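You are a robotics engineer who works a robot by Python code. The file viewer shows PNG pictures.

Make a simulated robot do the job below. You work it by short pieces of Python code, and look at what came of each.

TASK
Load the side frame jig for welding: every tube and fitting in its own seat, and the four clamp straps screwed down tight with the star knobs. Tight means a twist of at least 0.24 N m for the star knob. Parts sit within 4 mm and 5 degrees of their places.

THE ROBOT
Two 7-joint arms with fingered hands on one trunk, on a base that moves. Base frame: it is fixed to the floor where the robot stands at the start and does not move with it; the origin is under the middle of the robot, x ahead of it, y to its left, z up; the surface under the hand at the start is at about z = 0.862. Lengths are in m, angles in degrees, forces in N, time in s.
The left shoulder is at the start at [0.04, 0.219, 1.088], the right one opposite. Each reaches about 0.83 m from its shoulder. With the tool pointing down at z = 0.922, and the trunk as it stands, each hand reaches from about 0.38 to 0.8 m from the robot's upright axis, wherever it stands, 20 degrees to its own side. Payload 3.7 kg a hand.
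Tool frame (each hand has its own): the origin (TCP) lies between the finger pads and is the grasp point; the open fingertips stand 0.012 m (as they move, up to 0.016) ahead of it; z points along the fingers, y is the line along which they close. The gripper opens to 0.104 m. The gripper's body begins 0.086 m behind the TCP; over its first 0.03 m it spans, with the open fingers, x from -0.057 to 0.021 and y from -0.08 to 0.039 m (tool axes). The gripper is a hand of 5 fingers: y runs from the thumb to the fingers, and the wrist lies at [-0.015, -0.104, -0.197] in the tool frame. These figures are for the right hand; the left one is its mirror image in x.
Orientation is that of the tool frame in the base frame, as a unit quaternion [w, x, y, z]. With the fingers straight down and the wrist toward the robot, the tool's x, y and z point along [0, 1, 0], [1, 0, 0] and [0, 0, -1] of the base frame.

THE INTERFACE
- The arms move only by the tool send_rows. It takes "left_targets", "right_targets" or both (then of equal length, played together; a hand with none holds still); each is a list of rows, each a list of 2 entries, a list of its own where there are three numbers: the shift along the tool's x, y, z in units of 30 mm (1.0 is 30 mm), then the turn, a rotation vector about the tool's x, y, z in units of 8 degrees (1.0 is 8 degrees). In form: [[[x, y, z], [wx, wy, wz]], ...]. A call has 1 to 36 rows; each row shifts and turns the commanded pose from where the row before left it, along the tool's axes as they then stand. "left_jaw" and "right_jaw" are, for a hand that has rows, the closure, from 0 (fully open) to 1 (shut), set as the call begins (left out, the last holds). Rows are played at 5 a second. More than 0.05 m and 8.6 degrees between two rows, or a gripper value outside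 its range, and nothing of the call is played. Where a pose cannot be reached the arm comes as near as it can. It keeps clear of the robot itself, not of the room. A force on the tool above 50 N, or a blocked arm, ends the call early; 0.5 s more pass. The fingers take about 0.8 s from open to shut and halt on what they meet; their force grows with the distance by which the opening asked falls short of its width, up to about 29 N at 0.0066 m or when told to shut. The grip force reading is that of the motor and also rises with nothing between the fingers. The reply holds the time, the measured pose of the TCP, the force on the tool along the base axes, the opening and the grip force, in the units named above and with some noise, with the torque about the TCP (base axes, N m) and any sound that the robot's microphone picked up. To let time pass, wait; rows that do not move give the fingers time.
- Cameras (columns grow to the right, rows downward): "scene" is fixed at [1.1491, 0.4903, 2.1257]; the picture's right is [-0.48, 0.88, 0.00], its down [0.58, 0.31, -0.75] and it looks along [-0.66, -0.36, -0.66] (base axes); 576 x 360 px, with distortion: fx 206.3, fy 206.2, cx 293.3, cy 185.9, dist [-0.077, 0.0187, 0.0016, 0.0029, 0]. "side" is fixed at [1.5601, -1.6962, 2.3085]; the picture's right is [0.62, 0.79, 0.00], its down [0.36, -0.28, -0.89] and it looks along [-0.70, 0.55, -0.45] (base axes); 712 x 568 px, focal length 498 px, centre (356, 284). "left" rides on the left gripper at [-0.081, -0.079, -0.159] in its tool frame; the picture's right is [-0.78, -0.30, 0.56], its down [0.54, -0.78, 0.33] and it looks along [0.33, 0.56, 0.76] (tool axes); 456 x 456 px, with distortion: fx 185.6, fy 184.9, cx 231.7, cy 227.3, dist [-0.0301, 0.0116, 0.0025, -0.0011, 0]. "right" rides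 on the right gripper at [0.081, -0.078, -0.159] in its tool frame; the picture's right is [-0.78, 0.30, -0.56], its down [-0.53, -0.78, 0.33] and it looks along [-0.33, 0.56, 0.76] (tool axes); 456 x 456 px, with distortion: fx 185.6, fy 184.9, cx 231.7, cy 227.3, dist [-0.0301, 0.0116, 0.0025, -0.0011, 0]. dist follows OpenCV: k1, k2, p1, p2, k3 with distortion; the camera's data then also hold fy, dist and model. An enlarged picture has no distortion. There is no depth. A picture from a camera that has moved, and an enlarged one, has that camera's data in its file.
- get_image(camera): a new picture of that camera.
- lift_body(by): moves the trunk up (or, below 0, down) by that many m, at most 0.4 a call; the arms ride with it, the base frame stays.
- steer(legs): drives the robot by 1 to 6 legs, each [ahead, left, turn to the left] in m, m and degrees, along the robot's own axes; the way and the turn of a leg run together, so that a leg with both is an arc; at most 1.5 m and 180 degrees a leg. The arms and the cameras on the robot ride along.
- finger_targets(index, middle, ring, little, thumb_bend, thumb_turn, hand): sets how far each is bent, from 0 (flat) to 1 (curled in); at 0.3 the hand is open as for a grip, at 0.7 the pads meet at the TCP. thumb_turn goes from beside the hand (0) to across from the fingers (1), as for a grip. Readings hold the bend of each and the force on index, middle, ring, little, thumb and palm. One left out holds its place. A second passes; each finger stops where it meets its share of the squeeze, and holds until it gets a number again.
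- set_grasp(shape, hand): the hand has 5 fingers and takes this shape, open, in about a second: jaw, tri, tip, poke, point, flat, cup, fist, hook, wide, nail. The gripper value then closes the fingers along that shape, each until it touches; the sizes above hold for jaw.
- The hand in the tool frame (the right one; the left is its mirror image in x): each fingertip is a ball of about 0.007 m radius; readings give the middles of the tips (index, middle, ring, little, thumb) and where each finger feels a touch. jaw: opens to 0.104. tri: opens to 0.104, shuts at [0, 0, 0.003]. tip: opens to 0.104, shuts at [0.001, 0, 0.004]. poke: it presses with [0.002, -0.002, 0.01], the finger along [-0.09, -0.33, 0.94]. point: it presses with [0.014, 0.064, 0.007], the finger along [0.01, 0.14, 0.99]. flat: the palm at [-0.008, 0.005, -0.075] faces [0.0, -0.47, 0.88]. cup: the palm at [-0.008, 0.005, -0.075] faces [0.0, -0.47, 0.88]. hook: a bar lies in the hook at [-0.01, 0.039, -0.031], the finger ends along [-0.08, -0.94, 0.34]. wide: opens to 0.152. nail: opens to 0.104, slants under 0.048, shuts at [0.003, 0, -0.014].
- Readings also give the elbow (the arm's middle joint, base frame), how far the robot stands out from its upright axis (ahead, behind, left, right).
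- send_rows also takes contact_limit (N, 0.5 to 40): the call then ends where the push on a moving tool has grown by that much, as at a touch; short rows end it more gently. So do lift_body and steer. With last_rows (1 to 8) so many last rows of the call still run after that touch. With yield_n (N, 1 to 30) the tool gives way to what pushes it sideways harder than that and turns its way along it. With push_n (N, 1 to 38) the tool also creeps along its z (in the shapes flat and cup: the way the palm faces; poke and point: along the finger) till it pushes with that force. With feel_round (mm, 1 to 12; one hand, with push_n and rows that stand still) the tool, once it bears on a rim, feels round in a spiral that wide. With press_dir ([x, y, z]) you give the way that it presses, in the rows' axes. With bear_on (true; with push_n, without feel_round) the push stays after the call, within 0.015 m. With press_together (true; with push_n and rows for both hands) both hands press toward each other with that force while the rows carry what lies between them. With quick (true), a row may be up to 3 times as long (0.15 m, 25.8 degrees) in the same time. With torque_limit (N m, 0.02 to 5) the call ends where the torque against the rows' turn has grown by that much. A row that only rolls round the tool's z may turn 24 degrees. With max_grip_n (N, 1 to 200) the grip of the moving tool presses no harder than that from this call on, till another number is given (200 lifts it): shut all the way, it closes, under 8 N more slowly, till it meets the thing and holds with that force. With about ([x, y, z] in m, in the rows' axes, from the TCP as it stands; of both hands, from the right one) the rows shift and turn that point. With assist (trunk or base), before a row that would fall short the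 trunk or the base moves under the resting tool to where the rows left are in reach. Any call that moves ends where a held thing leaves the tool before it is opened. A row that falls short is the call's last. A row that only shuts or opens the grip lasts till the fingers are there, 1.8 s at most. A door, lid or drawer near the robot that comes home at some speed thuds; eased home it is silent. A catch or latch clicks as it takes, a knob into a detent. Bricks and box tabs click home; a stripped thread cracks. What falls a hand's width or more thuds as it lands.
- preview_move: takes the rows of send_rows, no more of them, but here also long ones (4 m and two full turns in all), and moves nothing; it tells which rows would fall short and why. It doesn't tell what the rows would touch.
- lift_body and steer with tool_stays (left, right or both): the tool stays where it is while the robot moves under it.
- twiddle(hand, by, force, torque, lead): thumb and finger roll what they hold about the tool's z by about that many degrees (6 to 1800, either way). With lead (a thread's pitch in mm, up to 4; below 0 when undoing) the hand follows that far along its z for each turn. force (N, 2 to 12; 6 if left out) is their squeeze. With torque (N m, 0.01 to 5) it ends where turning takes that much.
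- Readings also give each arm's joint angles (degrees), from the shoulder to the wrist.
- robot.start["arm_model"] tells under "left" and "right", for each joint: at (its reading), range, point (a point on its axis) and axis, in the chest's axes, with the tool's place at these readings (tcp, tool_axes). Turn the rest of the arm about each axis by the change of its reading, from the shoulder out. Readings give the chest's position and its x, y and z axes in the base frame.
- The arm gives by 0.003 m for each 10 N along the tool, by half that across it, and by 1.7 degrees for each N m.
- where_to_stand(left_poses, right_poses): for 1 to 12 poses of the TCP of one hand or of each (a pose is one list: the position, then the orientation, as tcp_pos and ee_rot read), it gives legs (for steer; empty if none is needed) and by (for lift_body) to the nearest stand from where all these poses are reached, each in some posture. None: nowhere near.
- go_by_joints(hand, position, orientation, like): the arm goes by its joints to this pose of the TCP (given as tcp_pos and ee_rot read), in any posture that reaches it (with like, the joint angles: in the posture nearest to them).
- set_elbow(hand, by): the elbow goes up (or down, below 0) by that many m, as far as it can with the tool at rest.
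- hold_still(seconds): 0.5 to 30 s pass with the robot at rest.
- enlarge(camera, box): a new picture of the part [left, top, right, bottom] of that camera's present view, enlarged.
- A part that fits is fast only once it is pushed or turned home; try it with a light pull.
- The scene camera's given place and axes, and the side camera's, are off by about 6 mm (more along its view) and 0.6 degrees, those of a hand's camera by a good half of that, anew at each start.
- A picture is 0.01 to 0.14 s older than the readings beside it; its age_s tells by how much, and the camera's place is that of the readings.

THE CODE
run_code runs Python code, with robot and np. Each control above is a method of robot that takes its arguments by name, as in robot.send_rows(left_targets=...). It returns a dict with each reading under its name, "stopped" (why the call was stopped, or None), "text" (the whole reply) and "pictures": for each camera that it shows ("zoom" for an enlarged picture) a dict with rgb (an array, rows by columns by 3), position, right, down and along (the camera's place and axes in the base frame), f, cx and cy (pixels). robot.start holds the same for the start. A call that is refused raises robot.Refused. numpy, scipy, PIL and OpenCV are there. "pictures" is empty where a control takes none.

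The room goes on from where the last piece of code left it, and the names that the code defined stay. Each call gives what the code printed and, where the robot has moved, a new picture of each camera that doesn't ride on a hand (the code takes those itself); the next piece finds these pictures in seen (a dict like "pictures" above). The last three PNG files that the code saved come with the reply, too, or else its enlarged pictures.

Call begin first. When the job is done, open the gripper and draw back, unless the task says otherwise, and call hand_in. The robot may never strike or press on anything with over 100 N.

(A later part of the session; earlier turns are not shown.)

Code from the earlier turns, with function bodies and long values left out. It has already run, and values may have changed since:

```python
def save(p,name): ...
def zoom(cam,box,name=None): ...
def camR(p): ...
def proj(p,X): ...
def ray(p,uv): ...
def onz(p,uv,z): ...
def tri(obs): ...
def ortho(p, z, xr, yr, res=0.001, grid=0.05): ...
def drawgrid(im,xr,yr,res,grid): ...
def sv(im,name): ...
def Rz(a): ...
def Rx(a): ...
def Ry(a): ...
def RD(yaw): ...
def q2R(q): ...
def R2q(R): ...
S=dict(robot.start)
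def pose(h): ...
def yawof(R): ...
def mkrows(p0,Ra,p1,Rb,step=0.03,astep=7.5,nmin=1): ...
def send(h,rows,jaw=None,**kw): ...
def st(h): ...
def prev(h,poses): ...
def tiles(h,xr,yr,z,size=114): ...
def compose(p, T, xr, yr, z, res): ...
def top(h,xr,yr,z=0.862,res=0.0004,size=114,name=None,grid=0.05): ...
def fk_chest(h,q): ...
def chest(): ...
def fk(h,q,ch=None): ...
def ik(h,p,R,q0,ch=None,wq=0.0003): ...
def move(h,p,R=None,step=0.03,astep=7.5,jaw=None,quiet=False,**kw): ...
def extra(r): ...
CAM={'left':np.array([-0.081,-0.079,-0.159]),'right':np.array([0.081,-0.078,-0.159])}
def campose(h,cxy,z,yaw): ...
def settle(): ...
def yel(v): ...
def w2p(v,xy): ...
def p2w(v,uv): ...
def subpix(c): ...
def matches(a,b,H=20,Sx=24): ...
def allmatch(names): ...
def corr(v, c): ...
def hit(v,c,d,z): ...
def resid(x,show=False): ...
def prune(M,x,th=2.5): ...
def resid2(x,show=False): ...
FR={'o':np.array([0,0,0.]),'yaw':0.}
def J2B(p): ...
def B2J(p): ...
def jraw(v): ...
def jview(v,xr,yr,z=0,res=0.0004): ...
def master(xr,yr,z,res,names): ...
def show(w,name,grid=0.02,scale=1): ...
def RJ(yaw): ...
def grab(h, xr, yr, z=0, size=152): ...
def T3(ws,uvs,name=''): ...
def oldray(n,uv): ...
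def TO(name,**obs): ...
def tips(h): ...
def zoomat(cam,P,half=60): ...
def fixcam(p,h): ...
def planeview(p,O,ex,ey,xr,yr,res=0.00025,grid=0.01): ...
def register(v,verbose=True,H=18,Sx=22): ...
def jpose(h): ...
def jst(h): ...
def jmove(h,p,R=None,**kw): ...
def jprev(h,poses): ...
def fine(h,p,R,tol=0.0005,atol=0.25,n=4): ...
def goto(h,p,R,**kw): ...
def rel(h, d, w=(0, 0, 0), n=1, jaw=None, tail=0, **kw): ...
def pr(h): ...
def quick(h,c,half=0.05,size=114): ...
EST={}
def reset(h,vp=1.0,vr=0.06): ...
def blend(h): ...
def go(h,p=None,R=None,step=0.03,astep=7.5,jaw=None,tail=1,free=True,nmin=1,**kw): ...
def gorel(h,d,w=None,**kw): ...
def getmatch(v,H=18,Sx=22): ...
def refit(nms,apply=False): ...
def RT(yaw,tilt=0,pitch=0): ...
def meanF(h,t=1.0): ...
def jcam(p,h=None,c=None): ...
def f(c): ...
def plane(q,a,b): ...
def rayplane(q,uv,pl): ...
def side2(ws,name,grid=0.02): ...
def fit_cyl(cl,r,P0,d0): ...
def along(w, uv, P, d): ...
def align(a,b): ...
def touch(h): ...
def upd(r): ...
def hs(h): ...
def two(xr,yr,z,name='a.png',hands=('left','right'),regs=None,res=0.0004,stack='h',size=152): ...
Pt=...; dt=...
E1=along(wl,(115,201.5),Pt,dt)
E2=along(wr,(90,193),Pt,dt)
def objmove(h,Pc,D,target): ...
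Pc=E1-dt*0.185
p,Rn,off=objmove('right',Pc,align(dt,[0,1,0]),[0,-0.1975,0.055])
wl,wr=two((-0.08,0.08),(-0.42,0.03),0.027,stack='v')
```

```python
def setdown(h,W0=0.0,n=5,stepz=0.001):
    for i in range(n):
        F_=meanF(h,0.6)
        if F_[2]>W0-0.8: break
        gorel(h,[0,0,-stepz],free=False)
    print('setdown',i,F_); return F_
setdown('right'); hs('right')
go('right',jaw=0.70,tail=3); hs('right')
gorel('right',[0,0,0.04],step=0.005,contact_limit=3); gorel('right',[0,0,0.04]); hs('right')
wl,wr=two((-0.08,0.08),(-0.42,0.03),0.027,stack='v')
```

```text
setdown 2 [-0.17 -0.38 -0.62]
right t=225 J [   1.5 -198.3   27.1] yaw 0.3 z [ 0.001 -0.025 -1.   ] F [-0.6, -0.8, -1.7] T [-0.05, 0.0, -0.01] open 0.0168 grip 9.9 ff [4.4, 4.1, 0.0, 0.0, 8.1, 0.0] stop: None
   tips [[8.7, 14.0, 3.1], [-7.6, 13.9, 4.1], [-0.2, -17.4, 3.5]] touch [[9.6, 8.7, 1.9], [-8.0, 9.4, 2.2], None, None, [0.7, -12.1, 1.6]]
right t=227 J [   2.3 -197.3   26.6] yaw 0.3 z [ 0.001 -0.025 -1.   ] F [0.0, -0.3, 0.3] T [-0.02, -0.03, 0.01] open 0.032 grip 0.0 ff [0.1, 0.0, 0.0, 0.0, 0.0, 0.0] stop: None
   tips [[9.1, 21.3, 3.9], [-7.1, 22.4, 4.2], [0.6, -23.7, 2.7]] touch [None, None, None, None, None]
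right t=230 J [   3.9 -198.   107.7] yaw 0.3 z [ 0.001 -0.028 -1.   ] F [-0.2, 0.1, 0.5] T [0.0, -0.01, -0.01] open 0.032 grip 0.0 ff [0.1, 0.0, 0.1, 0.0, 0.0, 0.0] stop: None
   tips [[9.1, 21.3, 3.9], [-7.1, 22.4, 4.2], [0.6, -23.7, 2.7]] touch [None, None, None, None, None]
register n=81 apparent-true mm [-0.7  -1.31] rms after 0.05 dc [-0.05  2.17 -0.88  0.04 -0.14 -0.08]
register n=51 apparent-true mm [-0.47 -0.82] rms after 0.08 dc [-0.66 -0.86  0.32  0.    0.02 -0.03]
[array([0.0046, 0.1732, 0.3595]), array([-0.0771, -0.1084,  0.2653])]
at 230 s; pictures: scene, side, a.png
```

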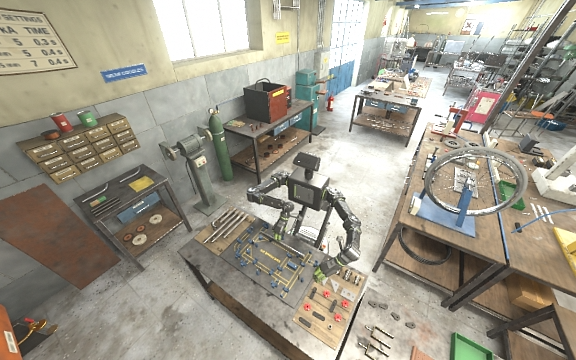

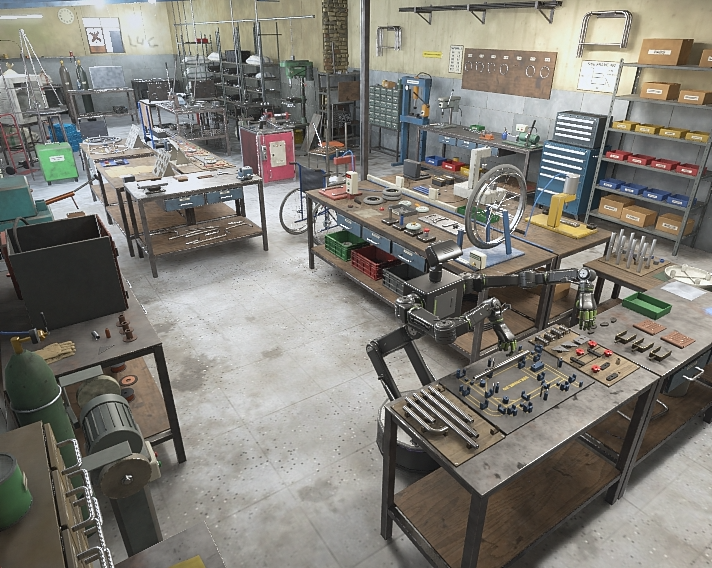

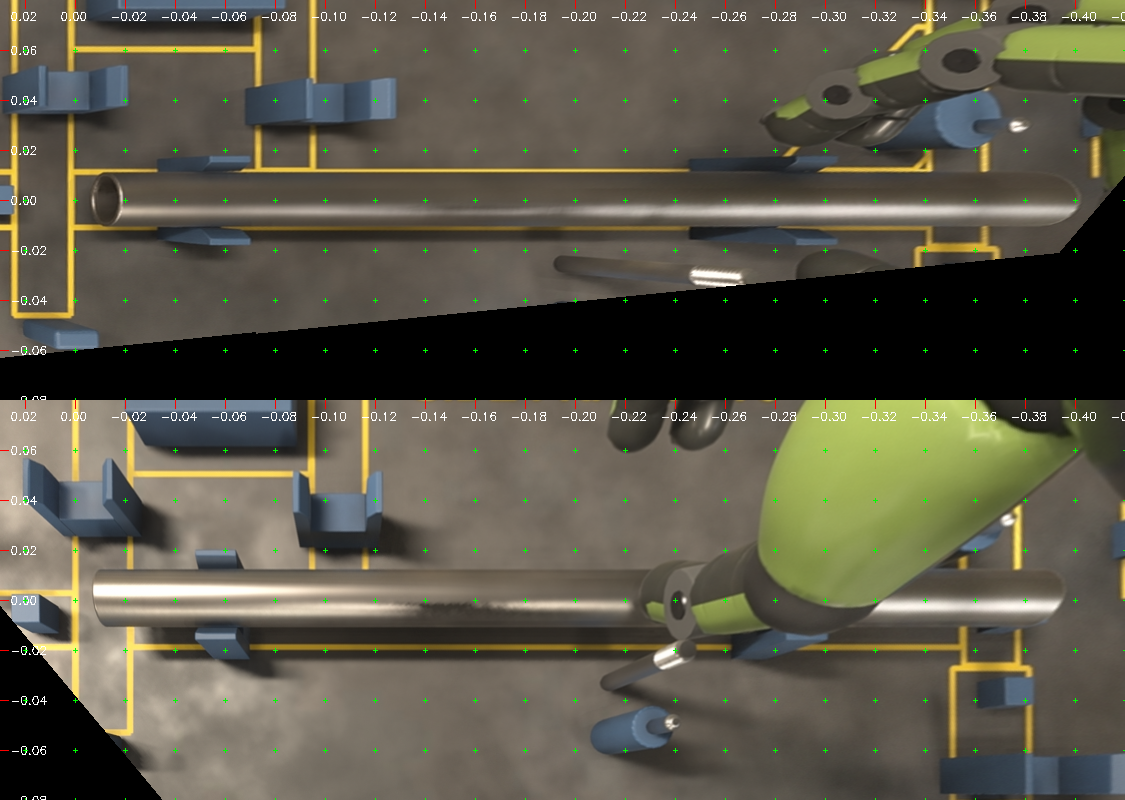

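```python
def pick_rack(u,v,grip=10,z=0.0212):
    go('right',[u,v+0.0008,0.09],RD(90),jaw=0.70)
    go('right',[u,v+0.0008,0.045],RD(90),step=0.012)
    ok=go('right',[u,v+0.0008,z],RD(90),step=0.004,contact_limit=4); hs('right')
    if not ok: return False
    go('right',jaw=1,tail=3,max_grip_n=grip); hs('right')
    gorel('right',[0,0,0.008],step=0.002,free=False); print(meanF('right',2)); hs('right'); return True
pick_rack(0.073,-0.5838,grip=11)
go('left',[0.08,-0.2,0.20],RD(-50))
wl,wr=two((-0.10,0.22),(-0.66,-0.50),0.026,regs=((-0.1,0.25),(-0.66,-0.3)))
```

```text
right t=237 J [  71.6 -582.5   21.4] yaw 90.3 z [-0.002 -0.    -1.   ] F [0.6, -1.4, 0.9] T [-0.01, -0.02, 0.02] open 0.032 grip 0.0 ff [0.1, 0.0, 0.0, 0.0, 0.1, 0.1] stop: None
   tips [[9.1, 21.3, 3.9], [-7.1, 22.4, 4.2], [0.6, -23.7, 2.7]] touch [None, None, None, None, None]
right t=239 J [  71.7 -582.3   21.5] yaw 90.2 z [-0.     0.002 -1.   ] F [1.0, 2.4, 0.1] T [-0.01, 0.0, -0.02] open 0.0156 grip 10.7 ff [5.7, 6.3, 0.0, 0.0, 10.5, 0.0] stop: None
   tips [[8.8, 12.8, 3.8], [-8.0, 12.9, 3.9], [-0.7, -19.1, 3.3]] touch [[8.5, 8.3, 4.6], [-8.4, 8.1, 4.6], None, None, [-0.1, -13.5, 2.9]]
[-0.12  0.2  -1.93]
right t=242 J [  71.2 -582.5   27.9] yaw 90.4 z [ 0.  0. -1.] F [0.9, -0.4, -2.4] T [-0.01, 0.0, 0.03] open 0.0142 grip 10.8 ff [4.7, 6.2, 0.0, 0.0, 11.2, 0.1] stop: None
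   tips [[8.8, 12.8, 3.8], [-8.9, 11.9, 3.0], [-0.7, -19.1, 3.3]] touch [[9.6, 7.5, 4.4], [-8.9, 8.2, 3.7], None, None, [-0.2, -14.0, 3.1]]
register n=29 apparent-true mm [ 0.17 -0.63] rms after 0.04 dc [-0.16  0.88 -0.52  0.01  0.   -0.09]
register n=25 apparent-true mm [ 0.38 -0.72] rms after 0.05 dc [-0.62 -0.01 -0.16  0.11  0.04  0.06]
[array([-0.0349, -0.1937,  0.361 ]), array([-0.0117, -0.662 ,  0.1881])]
at 246 s; pictures: scene, side, a.png
```

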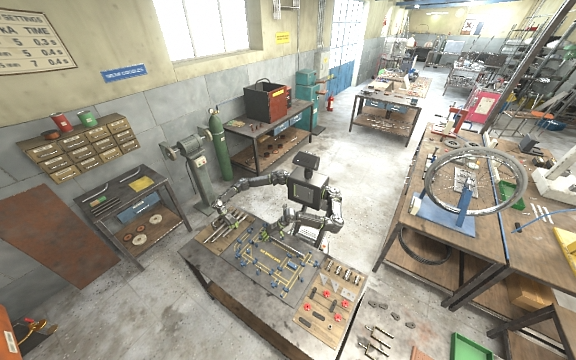

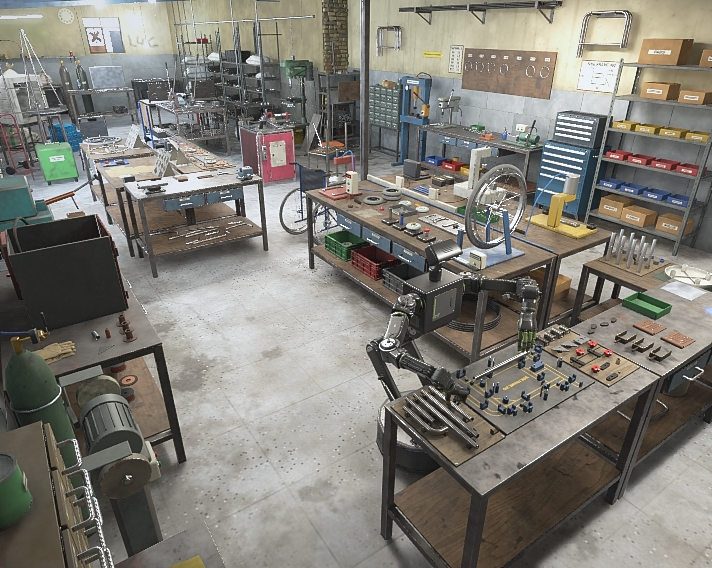

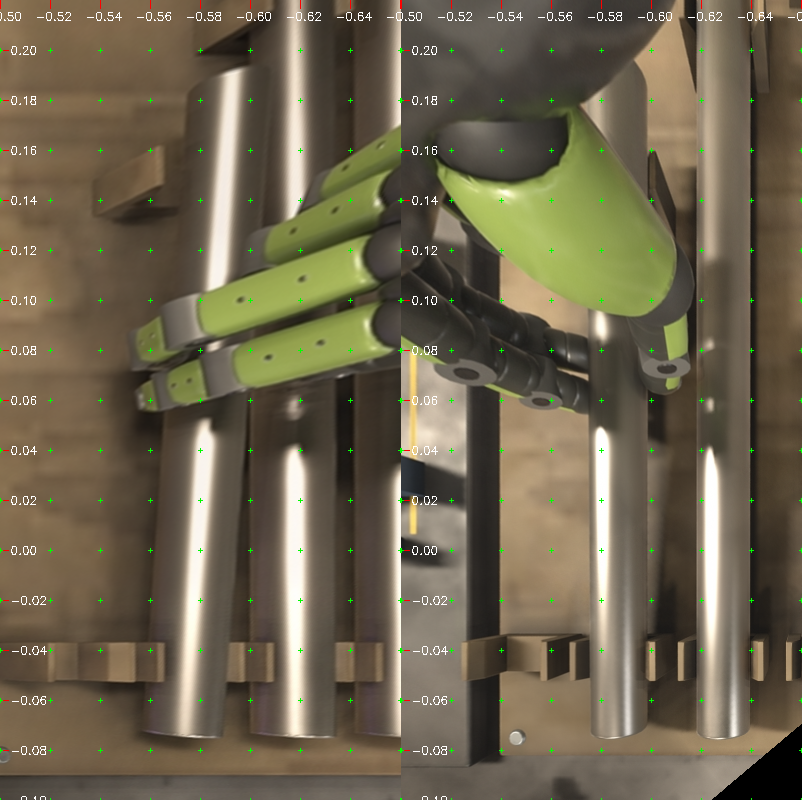

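```python
gorel('right',[0,0,0.015],step=0.003,free=False); print(meanF('right',1)); hs('right')
a=zoomat('left',J2B([0.05,-0.584,0.04]),70)['rgb']
print(meanF('right',8)); hs('right')
b=zoomat('left',J2B([0.05,-0.584,0.04]),70)['rgb']
sv(np.hstack([a,b,np.abs(a.astype(int)-b)*3%256]),'b.png')
wl,wr=two((-0.10,0.22),(-0.66,-0.50),0.04,regs=((-0.1,0.25),(-0.66,-0.3)))
```

```text
[ 0.09  0.07 -2.32]
right t=248 J [  71.8 -583.3   44.6] yaw 90.3 z [-0.     0.002 -1.   ] F [-0.5, 0.7, -2.2] T [-0.04, -0.06, -0.02] open 0.0144 grip 11.1 ff [3.9, 7.3, 0.0, 0.0, 11.2, 0.0] stop: None
   tips [[9.6, 13.2, 3.9], [-8.3, 11.9, 3.9], [-0.6, -19.9, 3.5]] touch [[10.1, 7.9, 4.1], [-7.9, 7.9, 3.5], None, None, [0.3, -14.0, 2.4]]
[ 0.05  0.04 -1.89]
right t=256 J [  71.9 -583.2   44.7] yaw 90.3 z [-0.     0.002 -1.   ] F [-0.6, -0.3, -2.4] T [-0.01, -0.02, 0.01] open 0.0154 grip 10.9 ff [3.4, 7.2, 0.0, 0.1, 10.6, 0.0] stop: None
   tips [[8.9, 12.8, 4.3], [-9.5, 11.7, 3.7], [-1.0, -20.1, 3.0]] touch [[9.4, 8.0, 4.3], [-9.4, 8.0, 3.4], None, None, [-0.6, -14.5, 3.5]]
register n=31 apparent-true mm [ 0.15 -0.54] rms after 0.04 dc [-0.15  0.77 -0.58  0.01  0.   -0.09]
register n=24 apparent-true mm [-0.04  1.24] rms after 0.09 dc [-0.62 -0.21  0.49 -0.08  0.07 -0.01]
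[array([-0.0349, -0.1937,  0.3611]), array([-0.0128, -0.6611,  0.2052])]
at 256 s; pictures: scene, side, b.png, a.png
```

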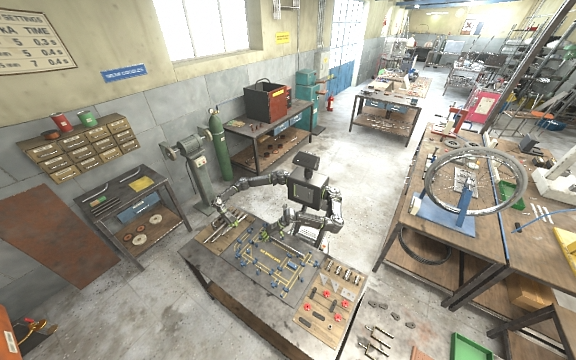

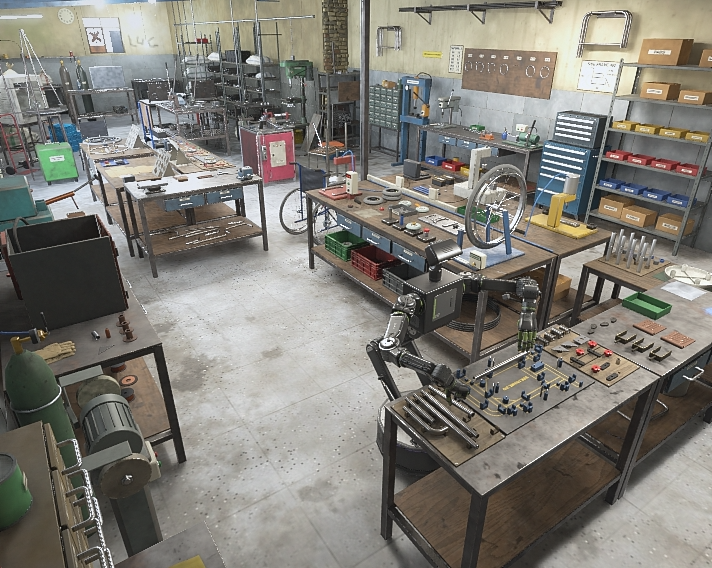

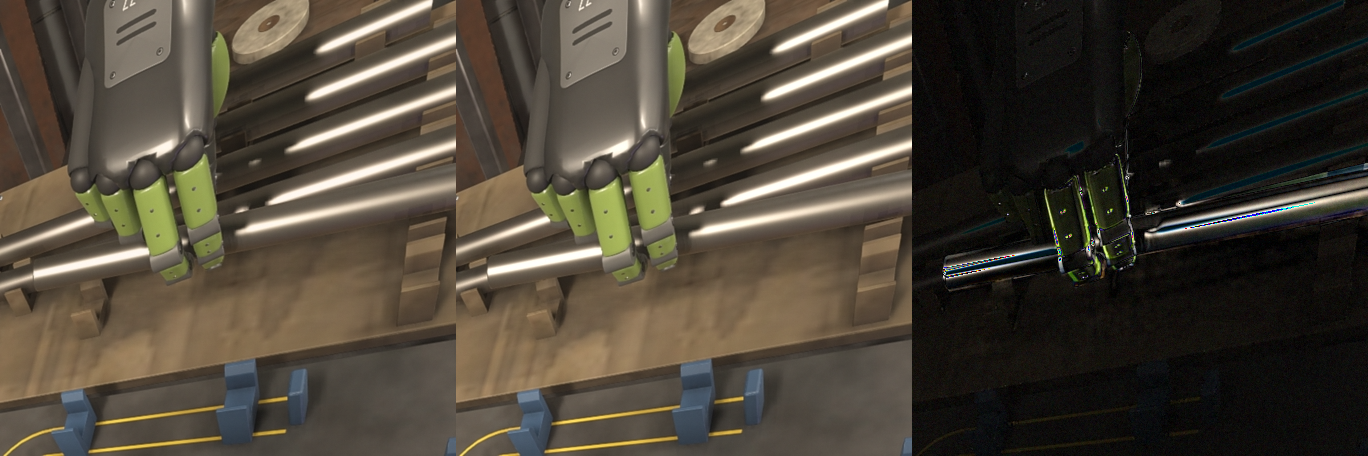

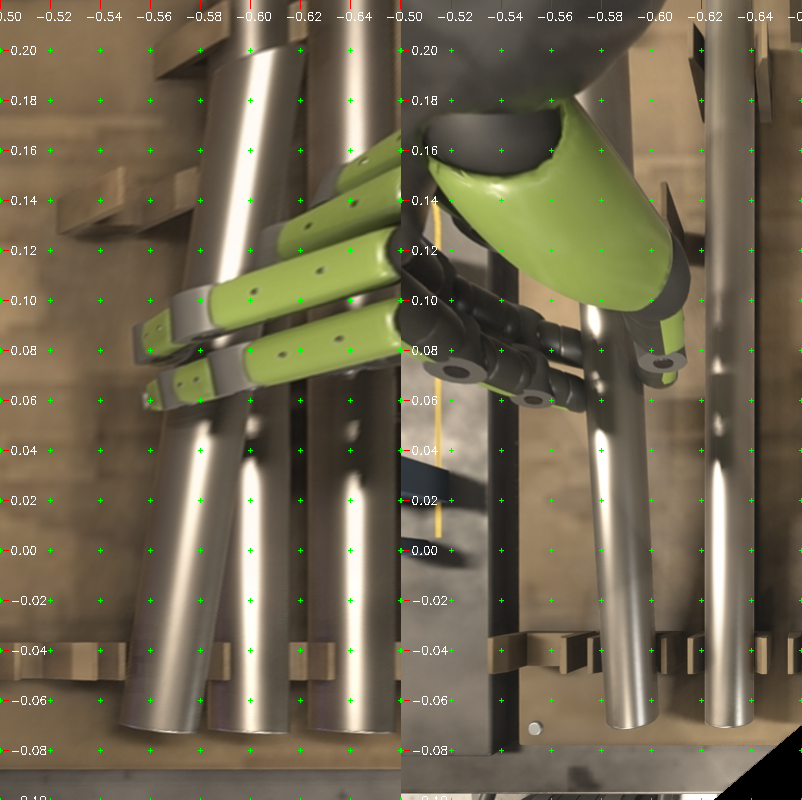

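```python
Pt,dt=fit_cyl([(wl,[(213,70),(186,260),(160,440),(121,720),(308,50),(246,440),(200,720)]),(wr,[(181,310),(187,430),(206,715),(226,30),(246,430),(257,715)])],0.011,[0.072,-0.585,0.04],[1,0,0.1])
print(np.degrees(dt)); En=along(wl,(160,727),Pt,dt); Ef=along(wl,(260,58),Pt,dt); print(En,Ef,np.linalg.norm(Ef-En))
Pc=(En+Ef)/2
D=Ry(1.0)@align(dt,[1,0,0])
p,Rn,off=objmove('right',Pc,D,[0.109,-0.395,0.085]); print(off,jprev('right',[(p,Rn)]))
e=EST['right']
go('right',e['p']+[0,0,0.045],Rn,step=0.015,tail=0)
go('right',p,Rn,step=0.025); hs('right')
wl,wr=two((-0.06,0.28),(-0.47,-0.33),0.085,regs=((-0.1,0.25),(-0.5,-0.2)))
```

```text
axis P [  72.  -585.3   39.6] d [ 0.9918 -0.0007  0.1275] res [ 0.3  0.2  0.2 -0.2  0.4  0.3 -0.2 -0.6 -0.1 -0.4 -0.5  0.1 -0.8]
[56.8285 -0.0419  7.3025]
[-0.0728 -0.5852  0.021 ] [ 0.1864 -0.5854  0.0543] 0.26136254052826163
[0.0166 0.0025 0.0042] every row is in reach
right t=260 J [ 124.7 -392.3   87.5] yaw 89.9 z [-0.146 -0.    -0.989] F [-0.5, 0.1, -2.2] T [-0.02, -0.05, 0.03] open 0.0155 grip 11.1 ff [3.5, 7.5, 0.0, 0.0, 11.0, 0.0] stop: None
   tips [[8.9, 12.8, 4.3], [-9.5, 11.7, 3.7], [-1.0, -20.1, 2.9]] touch [[8.8, 8.0, 4.5], [-7.4, 7.3, 3.7], None, None, [-0.8, -14.0, 3.6]]
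register n=65 apparent-true mm [ 0.23 -0.62] rms after 0.04 dc [-0.24  0.71 -0.5  -0.    0.02 -0.09]
register n=78 apparent-true mm [-0.79  1.1 ] rms after 0.06 dc [ 0.78  0.97 -0.71 -0.05 -0.06 -0.01]
[array([-0.0349, -0.1934,  0.3612]), array([ 0.0654, -0.4699,  0.2589])]
at 260 s; pictures: scene, side, a.png
```

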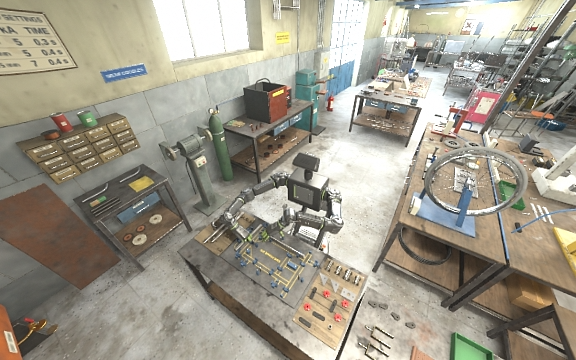

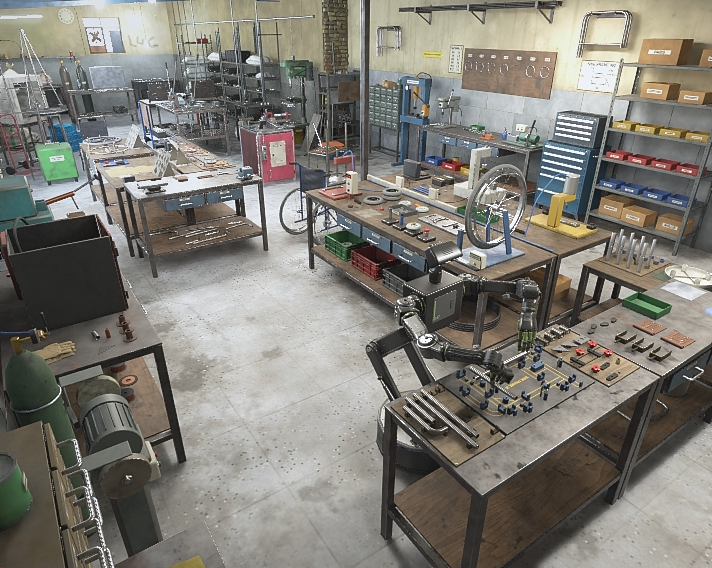

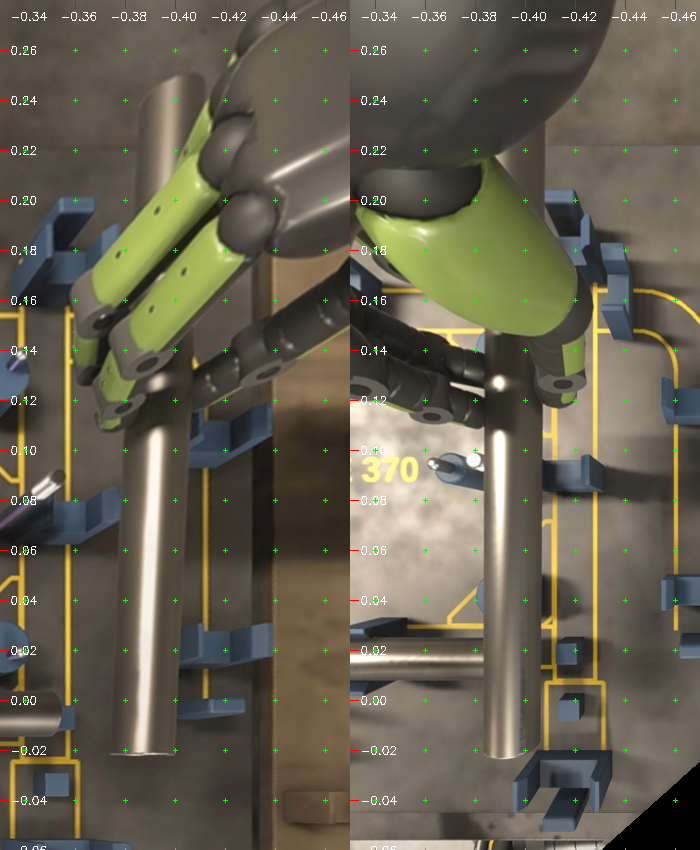

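```python
Pt,dt=fit_cyl([(wl,[(140,100),(124,440),(110,750),(205,85),(190,450),(175,750)]),(wr,[(134,440),(134,750),(192,440),(190,750),(194,130)])],0.011,[0.125,-0.395,0.085],[1,0,0])
print(np.degrees(dt)); En=along(wl,(142,752),Pt,dt); Ef=along(wl,(172,88),Pt,dt); print(En,Ef,np.linalg.norm(Ef-En))
Pc=(En+Ef)/2
p,Rn,off=objmove('right',Pc,Ry(0.5)@align(dt,[1,0,0]),[0.1098,-0.3953,0.055]); print(off)
go('right',p,Rn,step=0.008); hs('right')
ok=go('right',np.array([0.1098,-0.3953,0.024])+off,step=0.003,contact_limit=3.5,free=False); hs('right'); print(meanF('right',0.5),jpose('right')[0]-off)
wl,wr=two((-0.06,0.28),(-0.47,-0.33),0.027,regs=((-0.1,0.25),(-0.5,-0.2)))
```

```text
axis P [ 125.  -394.7   83.1] d [ 0.9991 -0.0193  0.0379] res [-0.5 -0.2 -0.  -0.6  0.1 -0.1 -0.2 -0.3 -0.2 -0.3 -0.1]
[57.244  -1.1039  2.1709]
[-0.0204 -0.3919  0.0776] [ 0.2422 -0.397   0.0876] 0.2629074046020585
[0.0144 0.0023 0.0051]
right t=261 J [ 125.5 -391.2   60.5] yaw 91.1 z [-0.193 -0.006 -0.981] F [0.2, 0.0, -1.0] T [-0.02, -0.01, 0.03] open 0.0155 grip 11.0 ff [3.6, 7.5, 0.0, 0.0, 11.0, 0.0] stop: None
   tips [[8.9, 12.8, 4.3], [-9.5, 11.7, 3.7], [-1.0, -20.1, 2.9]] touch [[9.2, 7.8, 3.6], [-8.4, 6.8, 3.7], None, None, [-1.0, -14.1, 2.8]]
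NOTE: stopped in row 12 (right hand): the force on the tool changed by as much as was asked; the commanded pose now lies on the row's line, as far along as the tool got
right t=264 J [ 124.3 -394.    33.2] yaw 91.2 z [-0.193 -0.006 -0.981] F [0.8, 0.1, 0.1] T [0.03, -0.02, 0.02] open 0.016 grip 10.8 ff [4.2, 7.5, 0.0, 0.0, 10.9, 0.0] stop: stopped in row 12 (right hand): the force on the tool changed by as much as was asked; the commanded pose now lies on the row's line, as far along as the tool got
   tips [[8.9, 12.8, 4.3], [-9.5, 11.7, 3.7], [-0.4, -18.8, 3.1]] touch [[8.7, 8.1, 3.8], [-8.7, 7.5, 3.7], None, None, [0.7, -13.8, 2.3]]
[ 0.19  0.78 -1.39] [ 0.1099 -0.3963  0.028 ]
register n=61 apparent-true mm [ 0.65 -1.79] rms after 0.05 dc [ 0.45  2.03 -0.17  0.02 -0.05 -0.04]
register n=63 apparent-true mm [0.5  0.52] rms after 0.06 dc [-0.38  0.3   0.53  0.07 -0.03 -0.  ]
[array([-0.0344, -0.1925,  0.3612]), array([ 0.0743, -0.4721,  0.2065])]
at 264 s; pictures: scene, side, a.png
```

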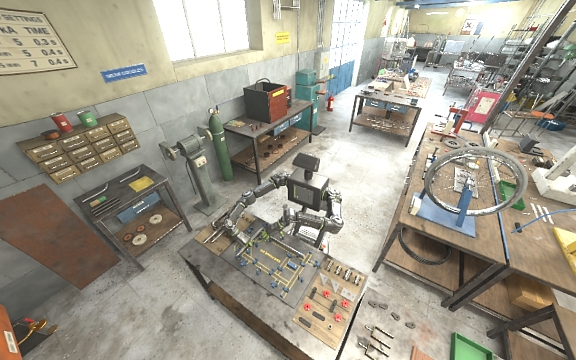

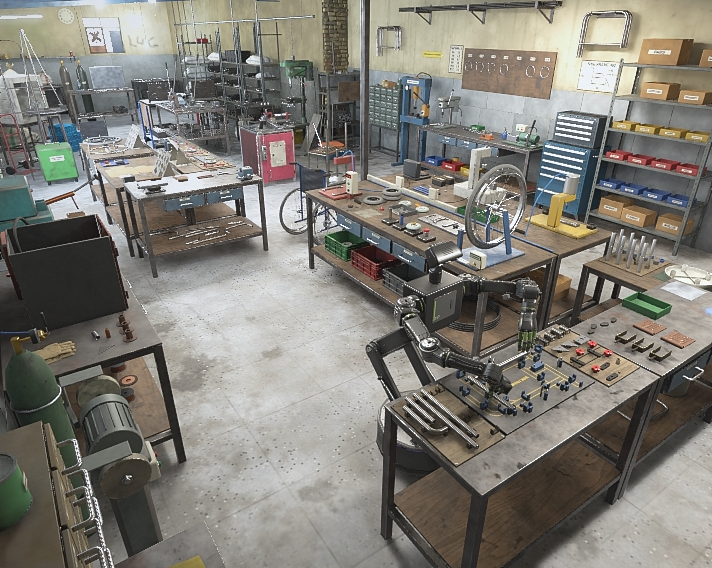

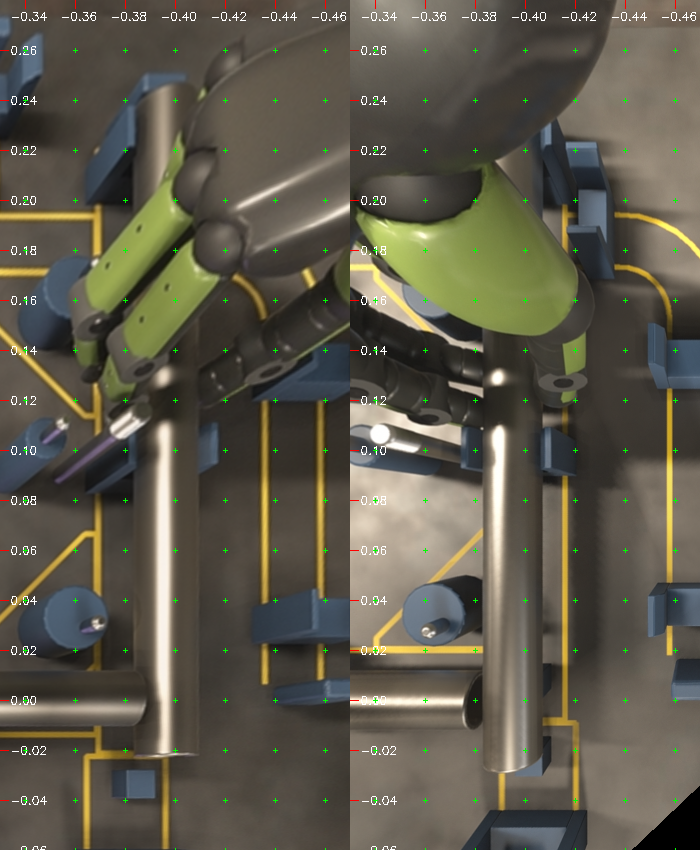

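```python
gorel('right',[0.0015,0,-0.0005],free=False); setdown('right'); hs('right')
go('right',jaw=0.72,tail=3); hs('right')
gorel('right',[0,0,0.045],step=0.005,contact_limit=3); go('right',[0.10,-0.44,0.13],RD(80)); hs('right')
wl,wr=two((-0.06,0.28),(-0.47,-0.33),0.027,regs=((-0.1,0.25),(-0.5,-0.2)))
```

```text
setdown 0 [-0.64  0.77 -0.01]
right t=265 J [ 124.3 -392.9   32.1] yaw 91.2 z [-0.193 -0.006 -0.981] F [-0.6, 1.3, -0.1] T [-0.04, -0.02, -0.02] open 0.0161 grip 11.0 ff [4.2, 7.5, 0.1, 0.1, 10.7, 0.1] stop: None
   tips [[8.9, 12.8, 4.3], [-9.5, 11.7, 3.7], [-0.4, -18.8, 3.1]] touch [[9.6, 7.2, 3.8], [-8.7, 8.1, 4.0], None, None, [0.3, -14.1, 3.0]]
right t=267 J [ 124.5 -393.3   32. ] yaw 91.1 z [-0.193 -0.006 -0.981] F [-0.5, 0.3, -0.9] T [0.01, 0.03, 0.0] open 0.0289 grip 0.2 ff [0.1, 0.0, 0.0, 0.1, 0.2, 0.0] stop: None
   tips [[7.6, 22.0, 4.2], [-9.2, 22.1, 4.0], [-0.2, -22.7, 3.2]] touch [None, None, None, None, None]
right t=271 J [  98.6 -440.7  127.1] yaw 80.0 z [ 0.     0.004 -1.   ] F [-0.6, 1.0, 0.1] T [-0.03, -0.02, 0.02] open 0.0289 grip 0.1 ff [0.0, 0.1, 0.1, 0.0, 0.1, 0.0] stop: None
   tips [[7.6, 22.0, 4.2], [-9.2, 22.1, 4.0], [-0.2, -22.7, 3.2]] touch [None, None, None, None, None]
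register n=62 apparent-true mm [ 0.11 -0.13] rms after 0.05 dc [-0.38  0.65 -1.58  0.1  -0.   -0.05]
register n=65 apparent-true mm [-1.02  1.93] rms after 0.09 dc [ 1.22  1.26 -0.2  -0.1  -0.1   0.03]
[array([-0.0339, -0.1927,  0.3608]), array([ 0.0026, -0.5034,  0.2881])]
at 271 s; pictures: scene, side, a.png
```

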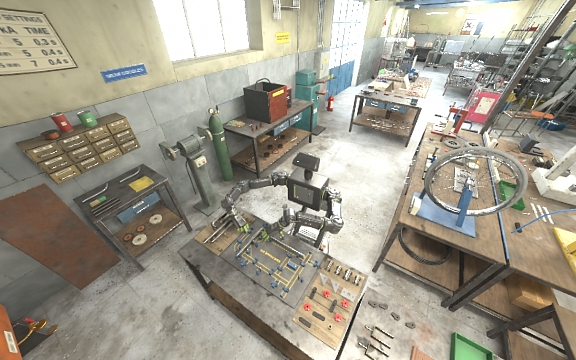

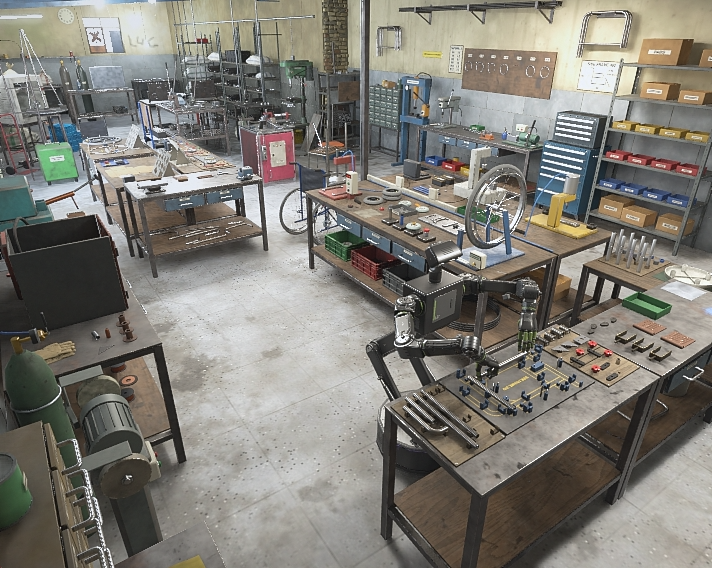

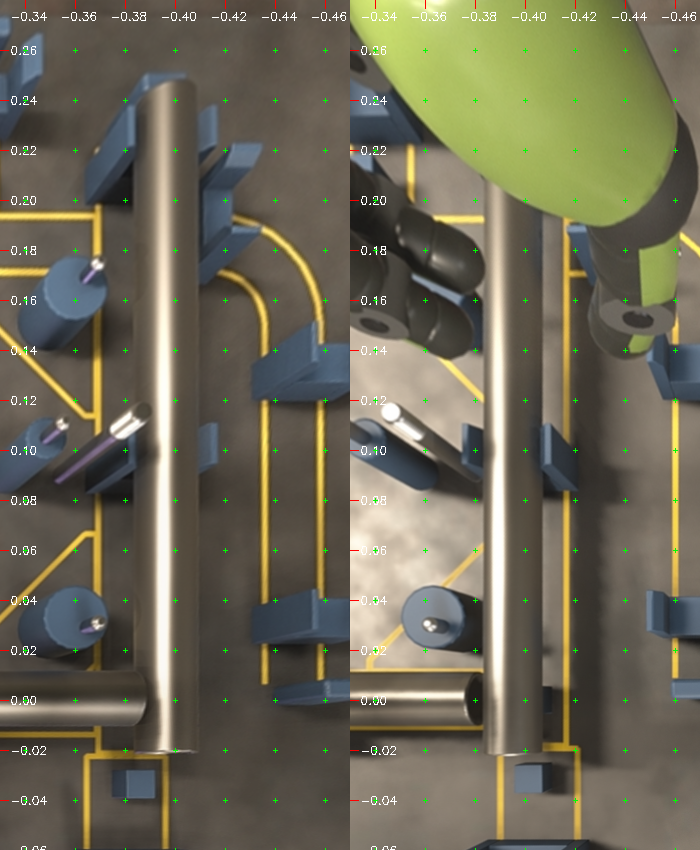

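```python
def P7(p,R): return [float(x) for x in J2B(p)]+R2q(Rz(FR['yaw'])@R)
def wts(**kw):
    r=robot.where_to_stand(**{h+'_poses':[P7(*x) for x in L] for h,L in kw.items()}); return r['text']
print(wts(right=[([0.114,0,0.03],RT(90,20)),([0.114,0,0.11],RT(90,20))]))
print(wts(right=[([0.114,0,0.03],RT(90,20)),([0.114,0,0.11],RT(90,20)),([0.09,-0.628,0.02],RT(90,0))]))
print(wts(right=[([0.125,-0.105,0.03],RT(90,20)),([0.125,-0.105,0.11],RT(90,20))]))
print(jprev('right',[([0.114,-0.3,0.11],RT(90,20)),([0.114,-0.2,0.11],RT(90,20)),([0.114,-0.1,0.11],RT(90,20)),([0.114,0,0.11],RT(90,20))]))
q=robot.get_image(camera='left')['pictures']['left']; sv(q['rgb'],'a.png')
sv(zoom('side',[360,330,560,490])['rgb'],'b.png')
```

```text
legs: [[0.075, 0.225, 0.0]]
by: 0.0
legs: [[0.0, -0.075, 0.0], [0.0, 0.0, 60.0]]
by: 0.0
legs: [[0.075, 0.15, 0.0]]
by: 0.0
right hand would fall short: row 3, 4 (row 3: the arm would meet the other arm; short by 0.054 m and 0.0 degrees; no clear posture reaches the last pose from here; it does with the base 0.1 m ahead and 0.0 to the left and the trunk moved by 0.15; with assist the robot looks for a place from which the rows are in reach)
at 271 s; pictures: scene, side, a.png, b.png
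```

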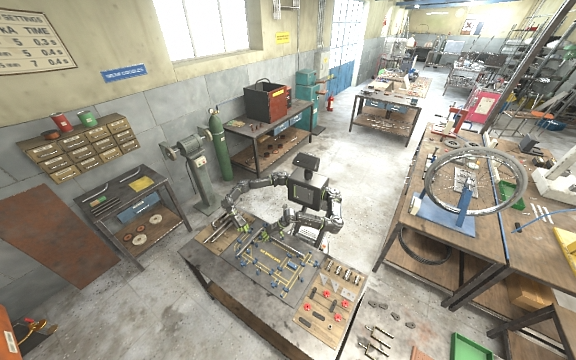

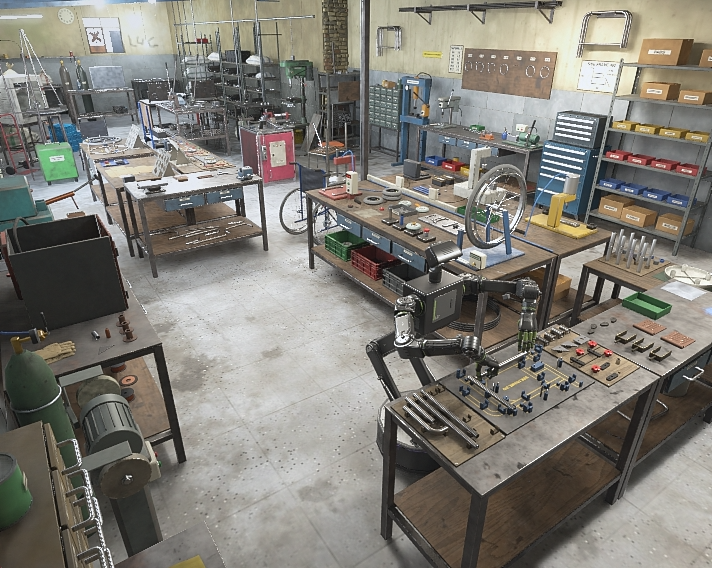

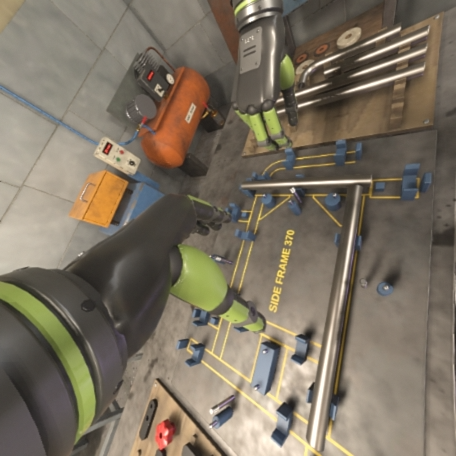

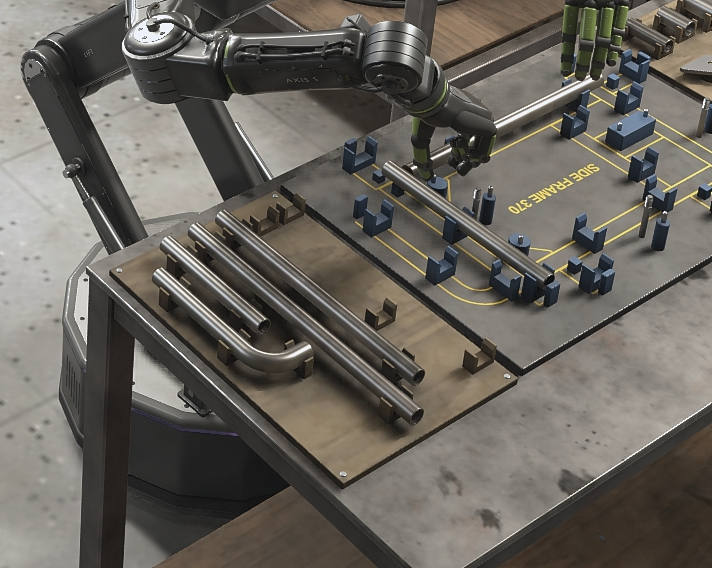

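```python
pick_rack(0.090,-0.6278,grip=10,z=0.0205)
gorel('right',[0,0,0.09],step=0.012); hs('right')
go('left',[0.12,-0.02,0.22],RD(-45))
print(jprev('right',[([0.11,-0.33,0.125],RT(90,20))]))
go('right',[0.11,-0.33,0.125],RT(90,20),step=0.02,astep=3); hs('right')
```

```text
right t=276 J [  91.5 -626.5   20. ] yaw 89.9 z [ 0.002  0.002 -1.   ] F [0.0, 0.4, 0.0] T [-0.01, 0.02, 0.0] open 0.0303 grip 0.0 ff [0.0, 0.0, 0.0, 0.1, 0.5, 0.1] stop: None
   tips [[8.3, 23.2, 3.8], [-9.0, 23.1, 3.8], [-0.2, -22.7, 3.2]] touch [None, None, None, None, [-0.2, -35.5, -6.3]]
right t=277 J [  91.1 -626.8   18.2] yaw 89.9 z [ 0.002  0.002 -1.   ] F [0.1, 0.0, 0.4] T [0.0, 0.0, -0.04] open 0.0169 grip 9.9 ff [5.0, 3.8, 0.1, 0.0, 9.2, 0.0] stop: None
   tips [[9.6, 14.1, 3.5], [-8.6, 15.0, 3.4], [0.0, -17.3, 1.8]] touch [[9.2, 10.0, 3.7], [-9.0, 9.7, 1.8], None, None, [-0.3, -11.5, 2.3]]
[ 0.02  0.   -2.39]
right t=281 J [  91.6 -626.9   28.4] yaw 89.9 z [ 0.002  0.002 -1.   ] F [-0.3, -0.5, -2.4] T [0.02, 0.0, 0.01] open 0.0169 grip 10.3 ff [5.4, 3.6, 0.0, 0.0, 9.3, 0.0] stop: None
   tips [[9.6, 14.1, 3.5], [-9.4, 13.3, 4.0], [0.0, -17.3, 1.8]] touch [[9.6, 8.9, 3.6], [-7.9, 10.1, 2.3], None, None, [-0.4, -11.9, 2.3]]
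right t=283 J [  90.  -624.3  118.1] yaw 89.9 z [ 0.002  0.002 -1.   ] F [0.4, -0.3, -2.2] T [0.0, 0.01, 0.0] open 0.0169 grip 10.0 ff [5.4, 3.7, 0.0, 0.1, 9.3, 0.0] stop: None
   tips [[9.6, 14.1, 3.5], [-9.4, 13.3, 4.0], [0.0, -17.3, 1.8]] touch [[9.5, 9.5, 2.5], [-8.1, 10.2, 2.0], None, None, [-0.2, -11.8, 1.6]]
every row is in reach
right t=289 J [ 110.4 -327.5  123.6] yaw 90.1 z [ 0.001  0.341 -0.94 ] F [-0.4, 0.9, -2.0] T [0.01, -0.01, -0.04] open 0.0158 grip 10.4 ff [4.3, 4.1, 0.0, 0.0, 9.5, 0.0] stop: None
   tips [[8.7, 12.8, 3.3], [-9.0, 14.5, 2.7], [-0.7, -18.3, 3.4]] touch [[9.0, 8.6, 2.6], [-8.8, 9.7, 2.3], None, None, [-0.3, -12.8, 3.1]]
at 289 s; pictures: scene, side
```

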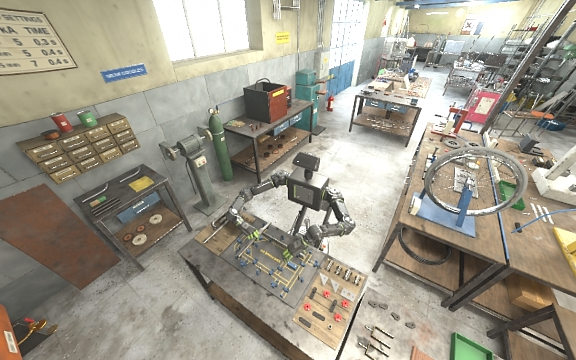

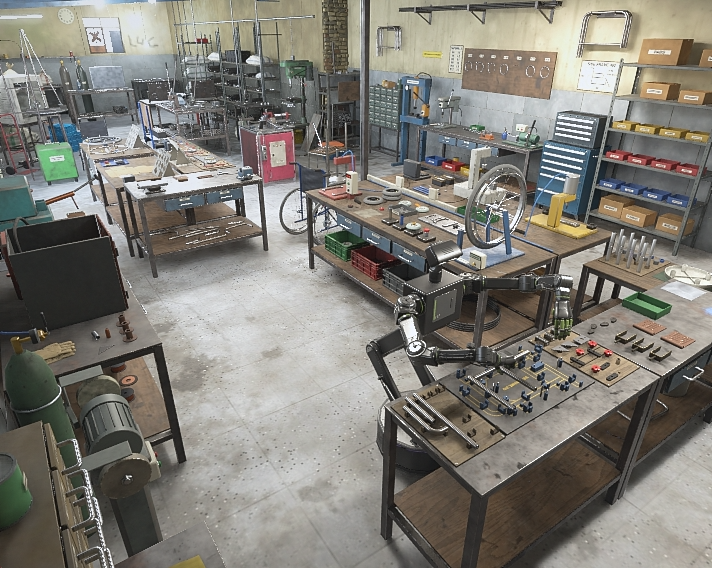

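```python
def steer(legs,**kw):
    r=upd(robot.steer(legs=legs,**kw)); print('steer:',extra(r),S['robot x, y, heading']); settle()
    for h in('left','right'): reset(h)
    return r
steer([[0.015,0.26,0]]); hs('right'); jst('left')
print(jprev('right',[([0.115,0,0.10],RT(90,20)),([0.115,0,0.03],RT(90,20))]))
sv(zoom('side',[360,230,640,490])['rgb'],'b.png')
```

```text
steer:  [0.0179, 0.2559, 0.4]
right t=292 J [108.7 -69.7 123.4] yaw 90.5 z [ 0.002  0.339 -0.941] F [0.4, -0.3, -2.4] T [-0.02, -0.03, -0.02] open 0.017 grip 9.9 ff [4.7, 3.9, 0.0, 0.0, 9.7, 0.0] stop: None
   tips [[8.7, 14.2, 3.6], [-9.0, 14.5, 2.7], [-0.7, -18.3, 3.4]] touch [[8.5, 8.9, 2.6], [-8.4, 9.3, 2.0], None, None, [0.1, -12.2, 2.0]]
left t=292 J [115.1 240.4 219.9] yaw -44.7 z [-0.004 -0.002 -1.   ] F [-0.4, -0.6, -0.3] T [-0.02, -0.01, -0.01] open 0.1038 grip 0.1 ff [0.0, 0.0, 0.0, 0.0, 0.0, 0.1] stop: None
every row is in reach
at 292 s; pictures: scene, side, b.png
```

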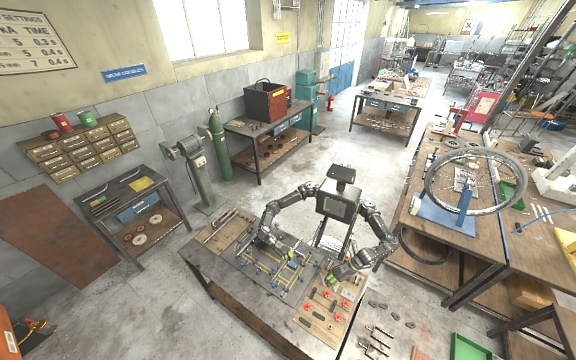

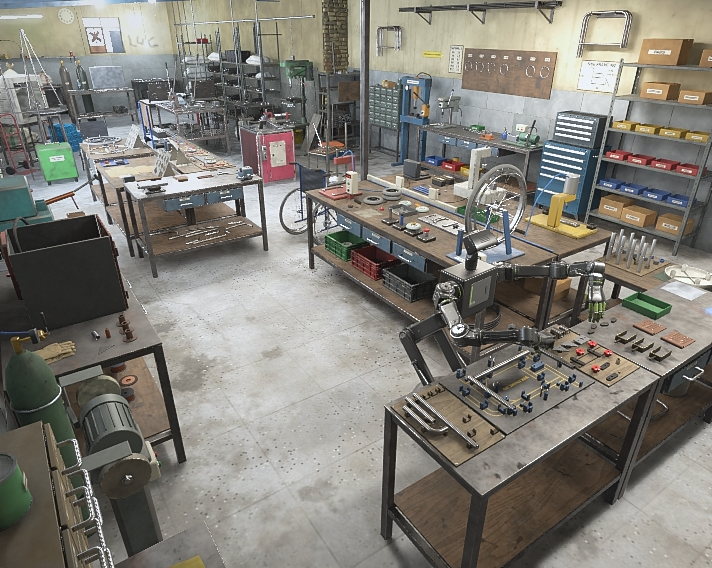

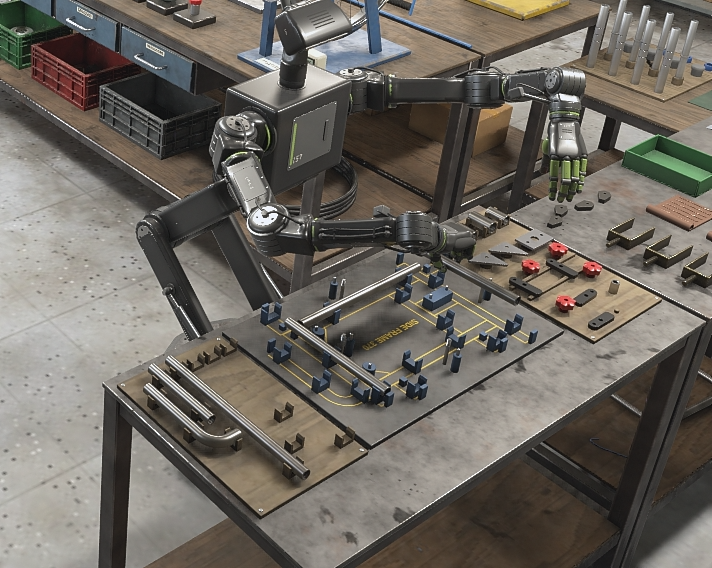

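```python
go('left',[0.13,0.20,0.18],RD(-45))
go('right',[0.115,0.0,0.11],RT(90,20),step=0.015);go('right',[0.115,0.0,0.088],RT(90,20),step=0.01); hs('right'); print(S['right_elbow'])
wl,wr=two((-0.08,0.32),(-0.07,0.07),0.086,regs=((-0.1,0.3),(-0.25,0.1)))
```

```text
right t=296 J [115.2   0.9  87.6] yaw 89.9 z [-0.005  0.346 -0.938] F [0.1, 0.5, -3.5] T [0.03, -0.01, 0.06] open 0.0161 grip 10.5 ff [4.9, 3.4, 0.1, 0.0, 9.3, 0.0] stop: None
   tips [[8.7, 14.2, 3.6], [-9.0, 14.5, 2.7], [1.1, -18.1, 2.8]] touch [[9.2, 8.5, 3.0], [-9.0, 9.2, 1.6], None, None, [0.6, -12.1, 2.5]]
[0.3442, -0.0838, 1.0301]
register n=43 apparent-true mm [ 2.23 -0.48] rms after 0.05 dc [ 1.37  0.95 -1.8   0.01 -0.02  0.03]
register n=20 apparent-true mm [ 1.48 -0.8 ] rms after 0.04 dc [-1.14 -1.01  0.42  0.01 -0.01  0.06]
[array([0.0185, 0.1988, 0.3403]), array([ 0.0309, -0.1287,  0.2108])]
at 296 s; pictures: scene, side, a.png
```

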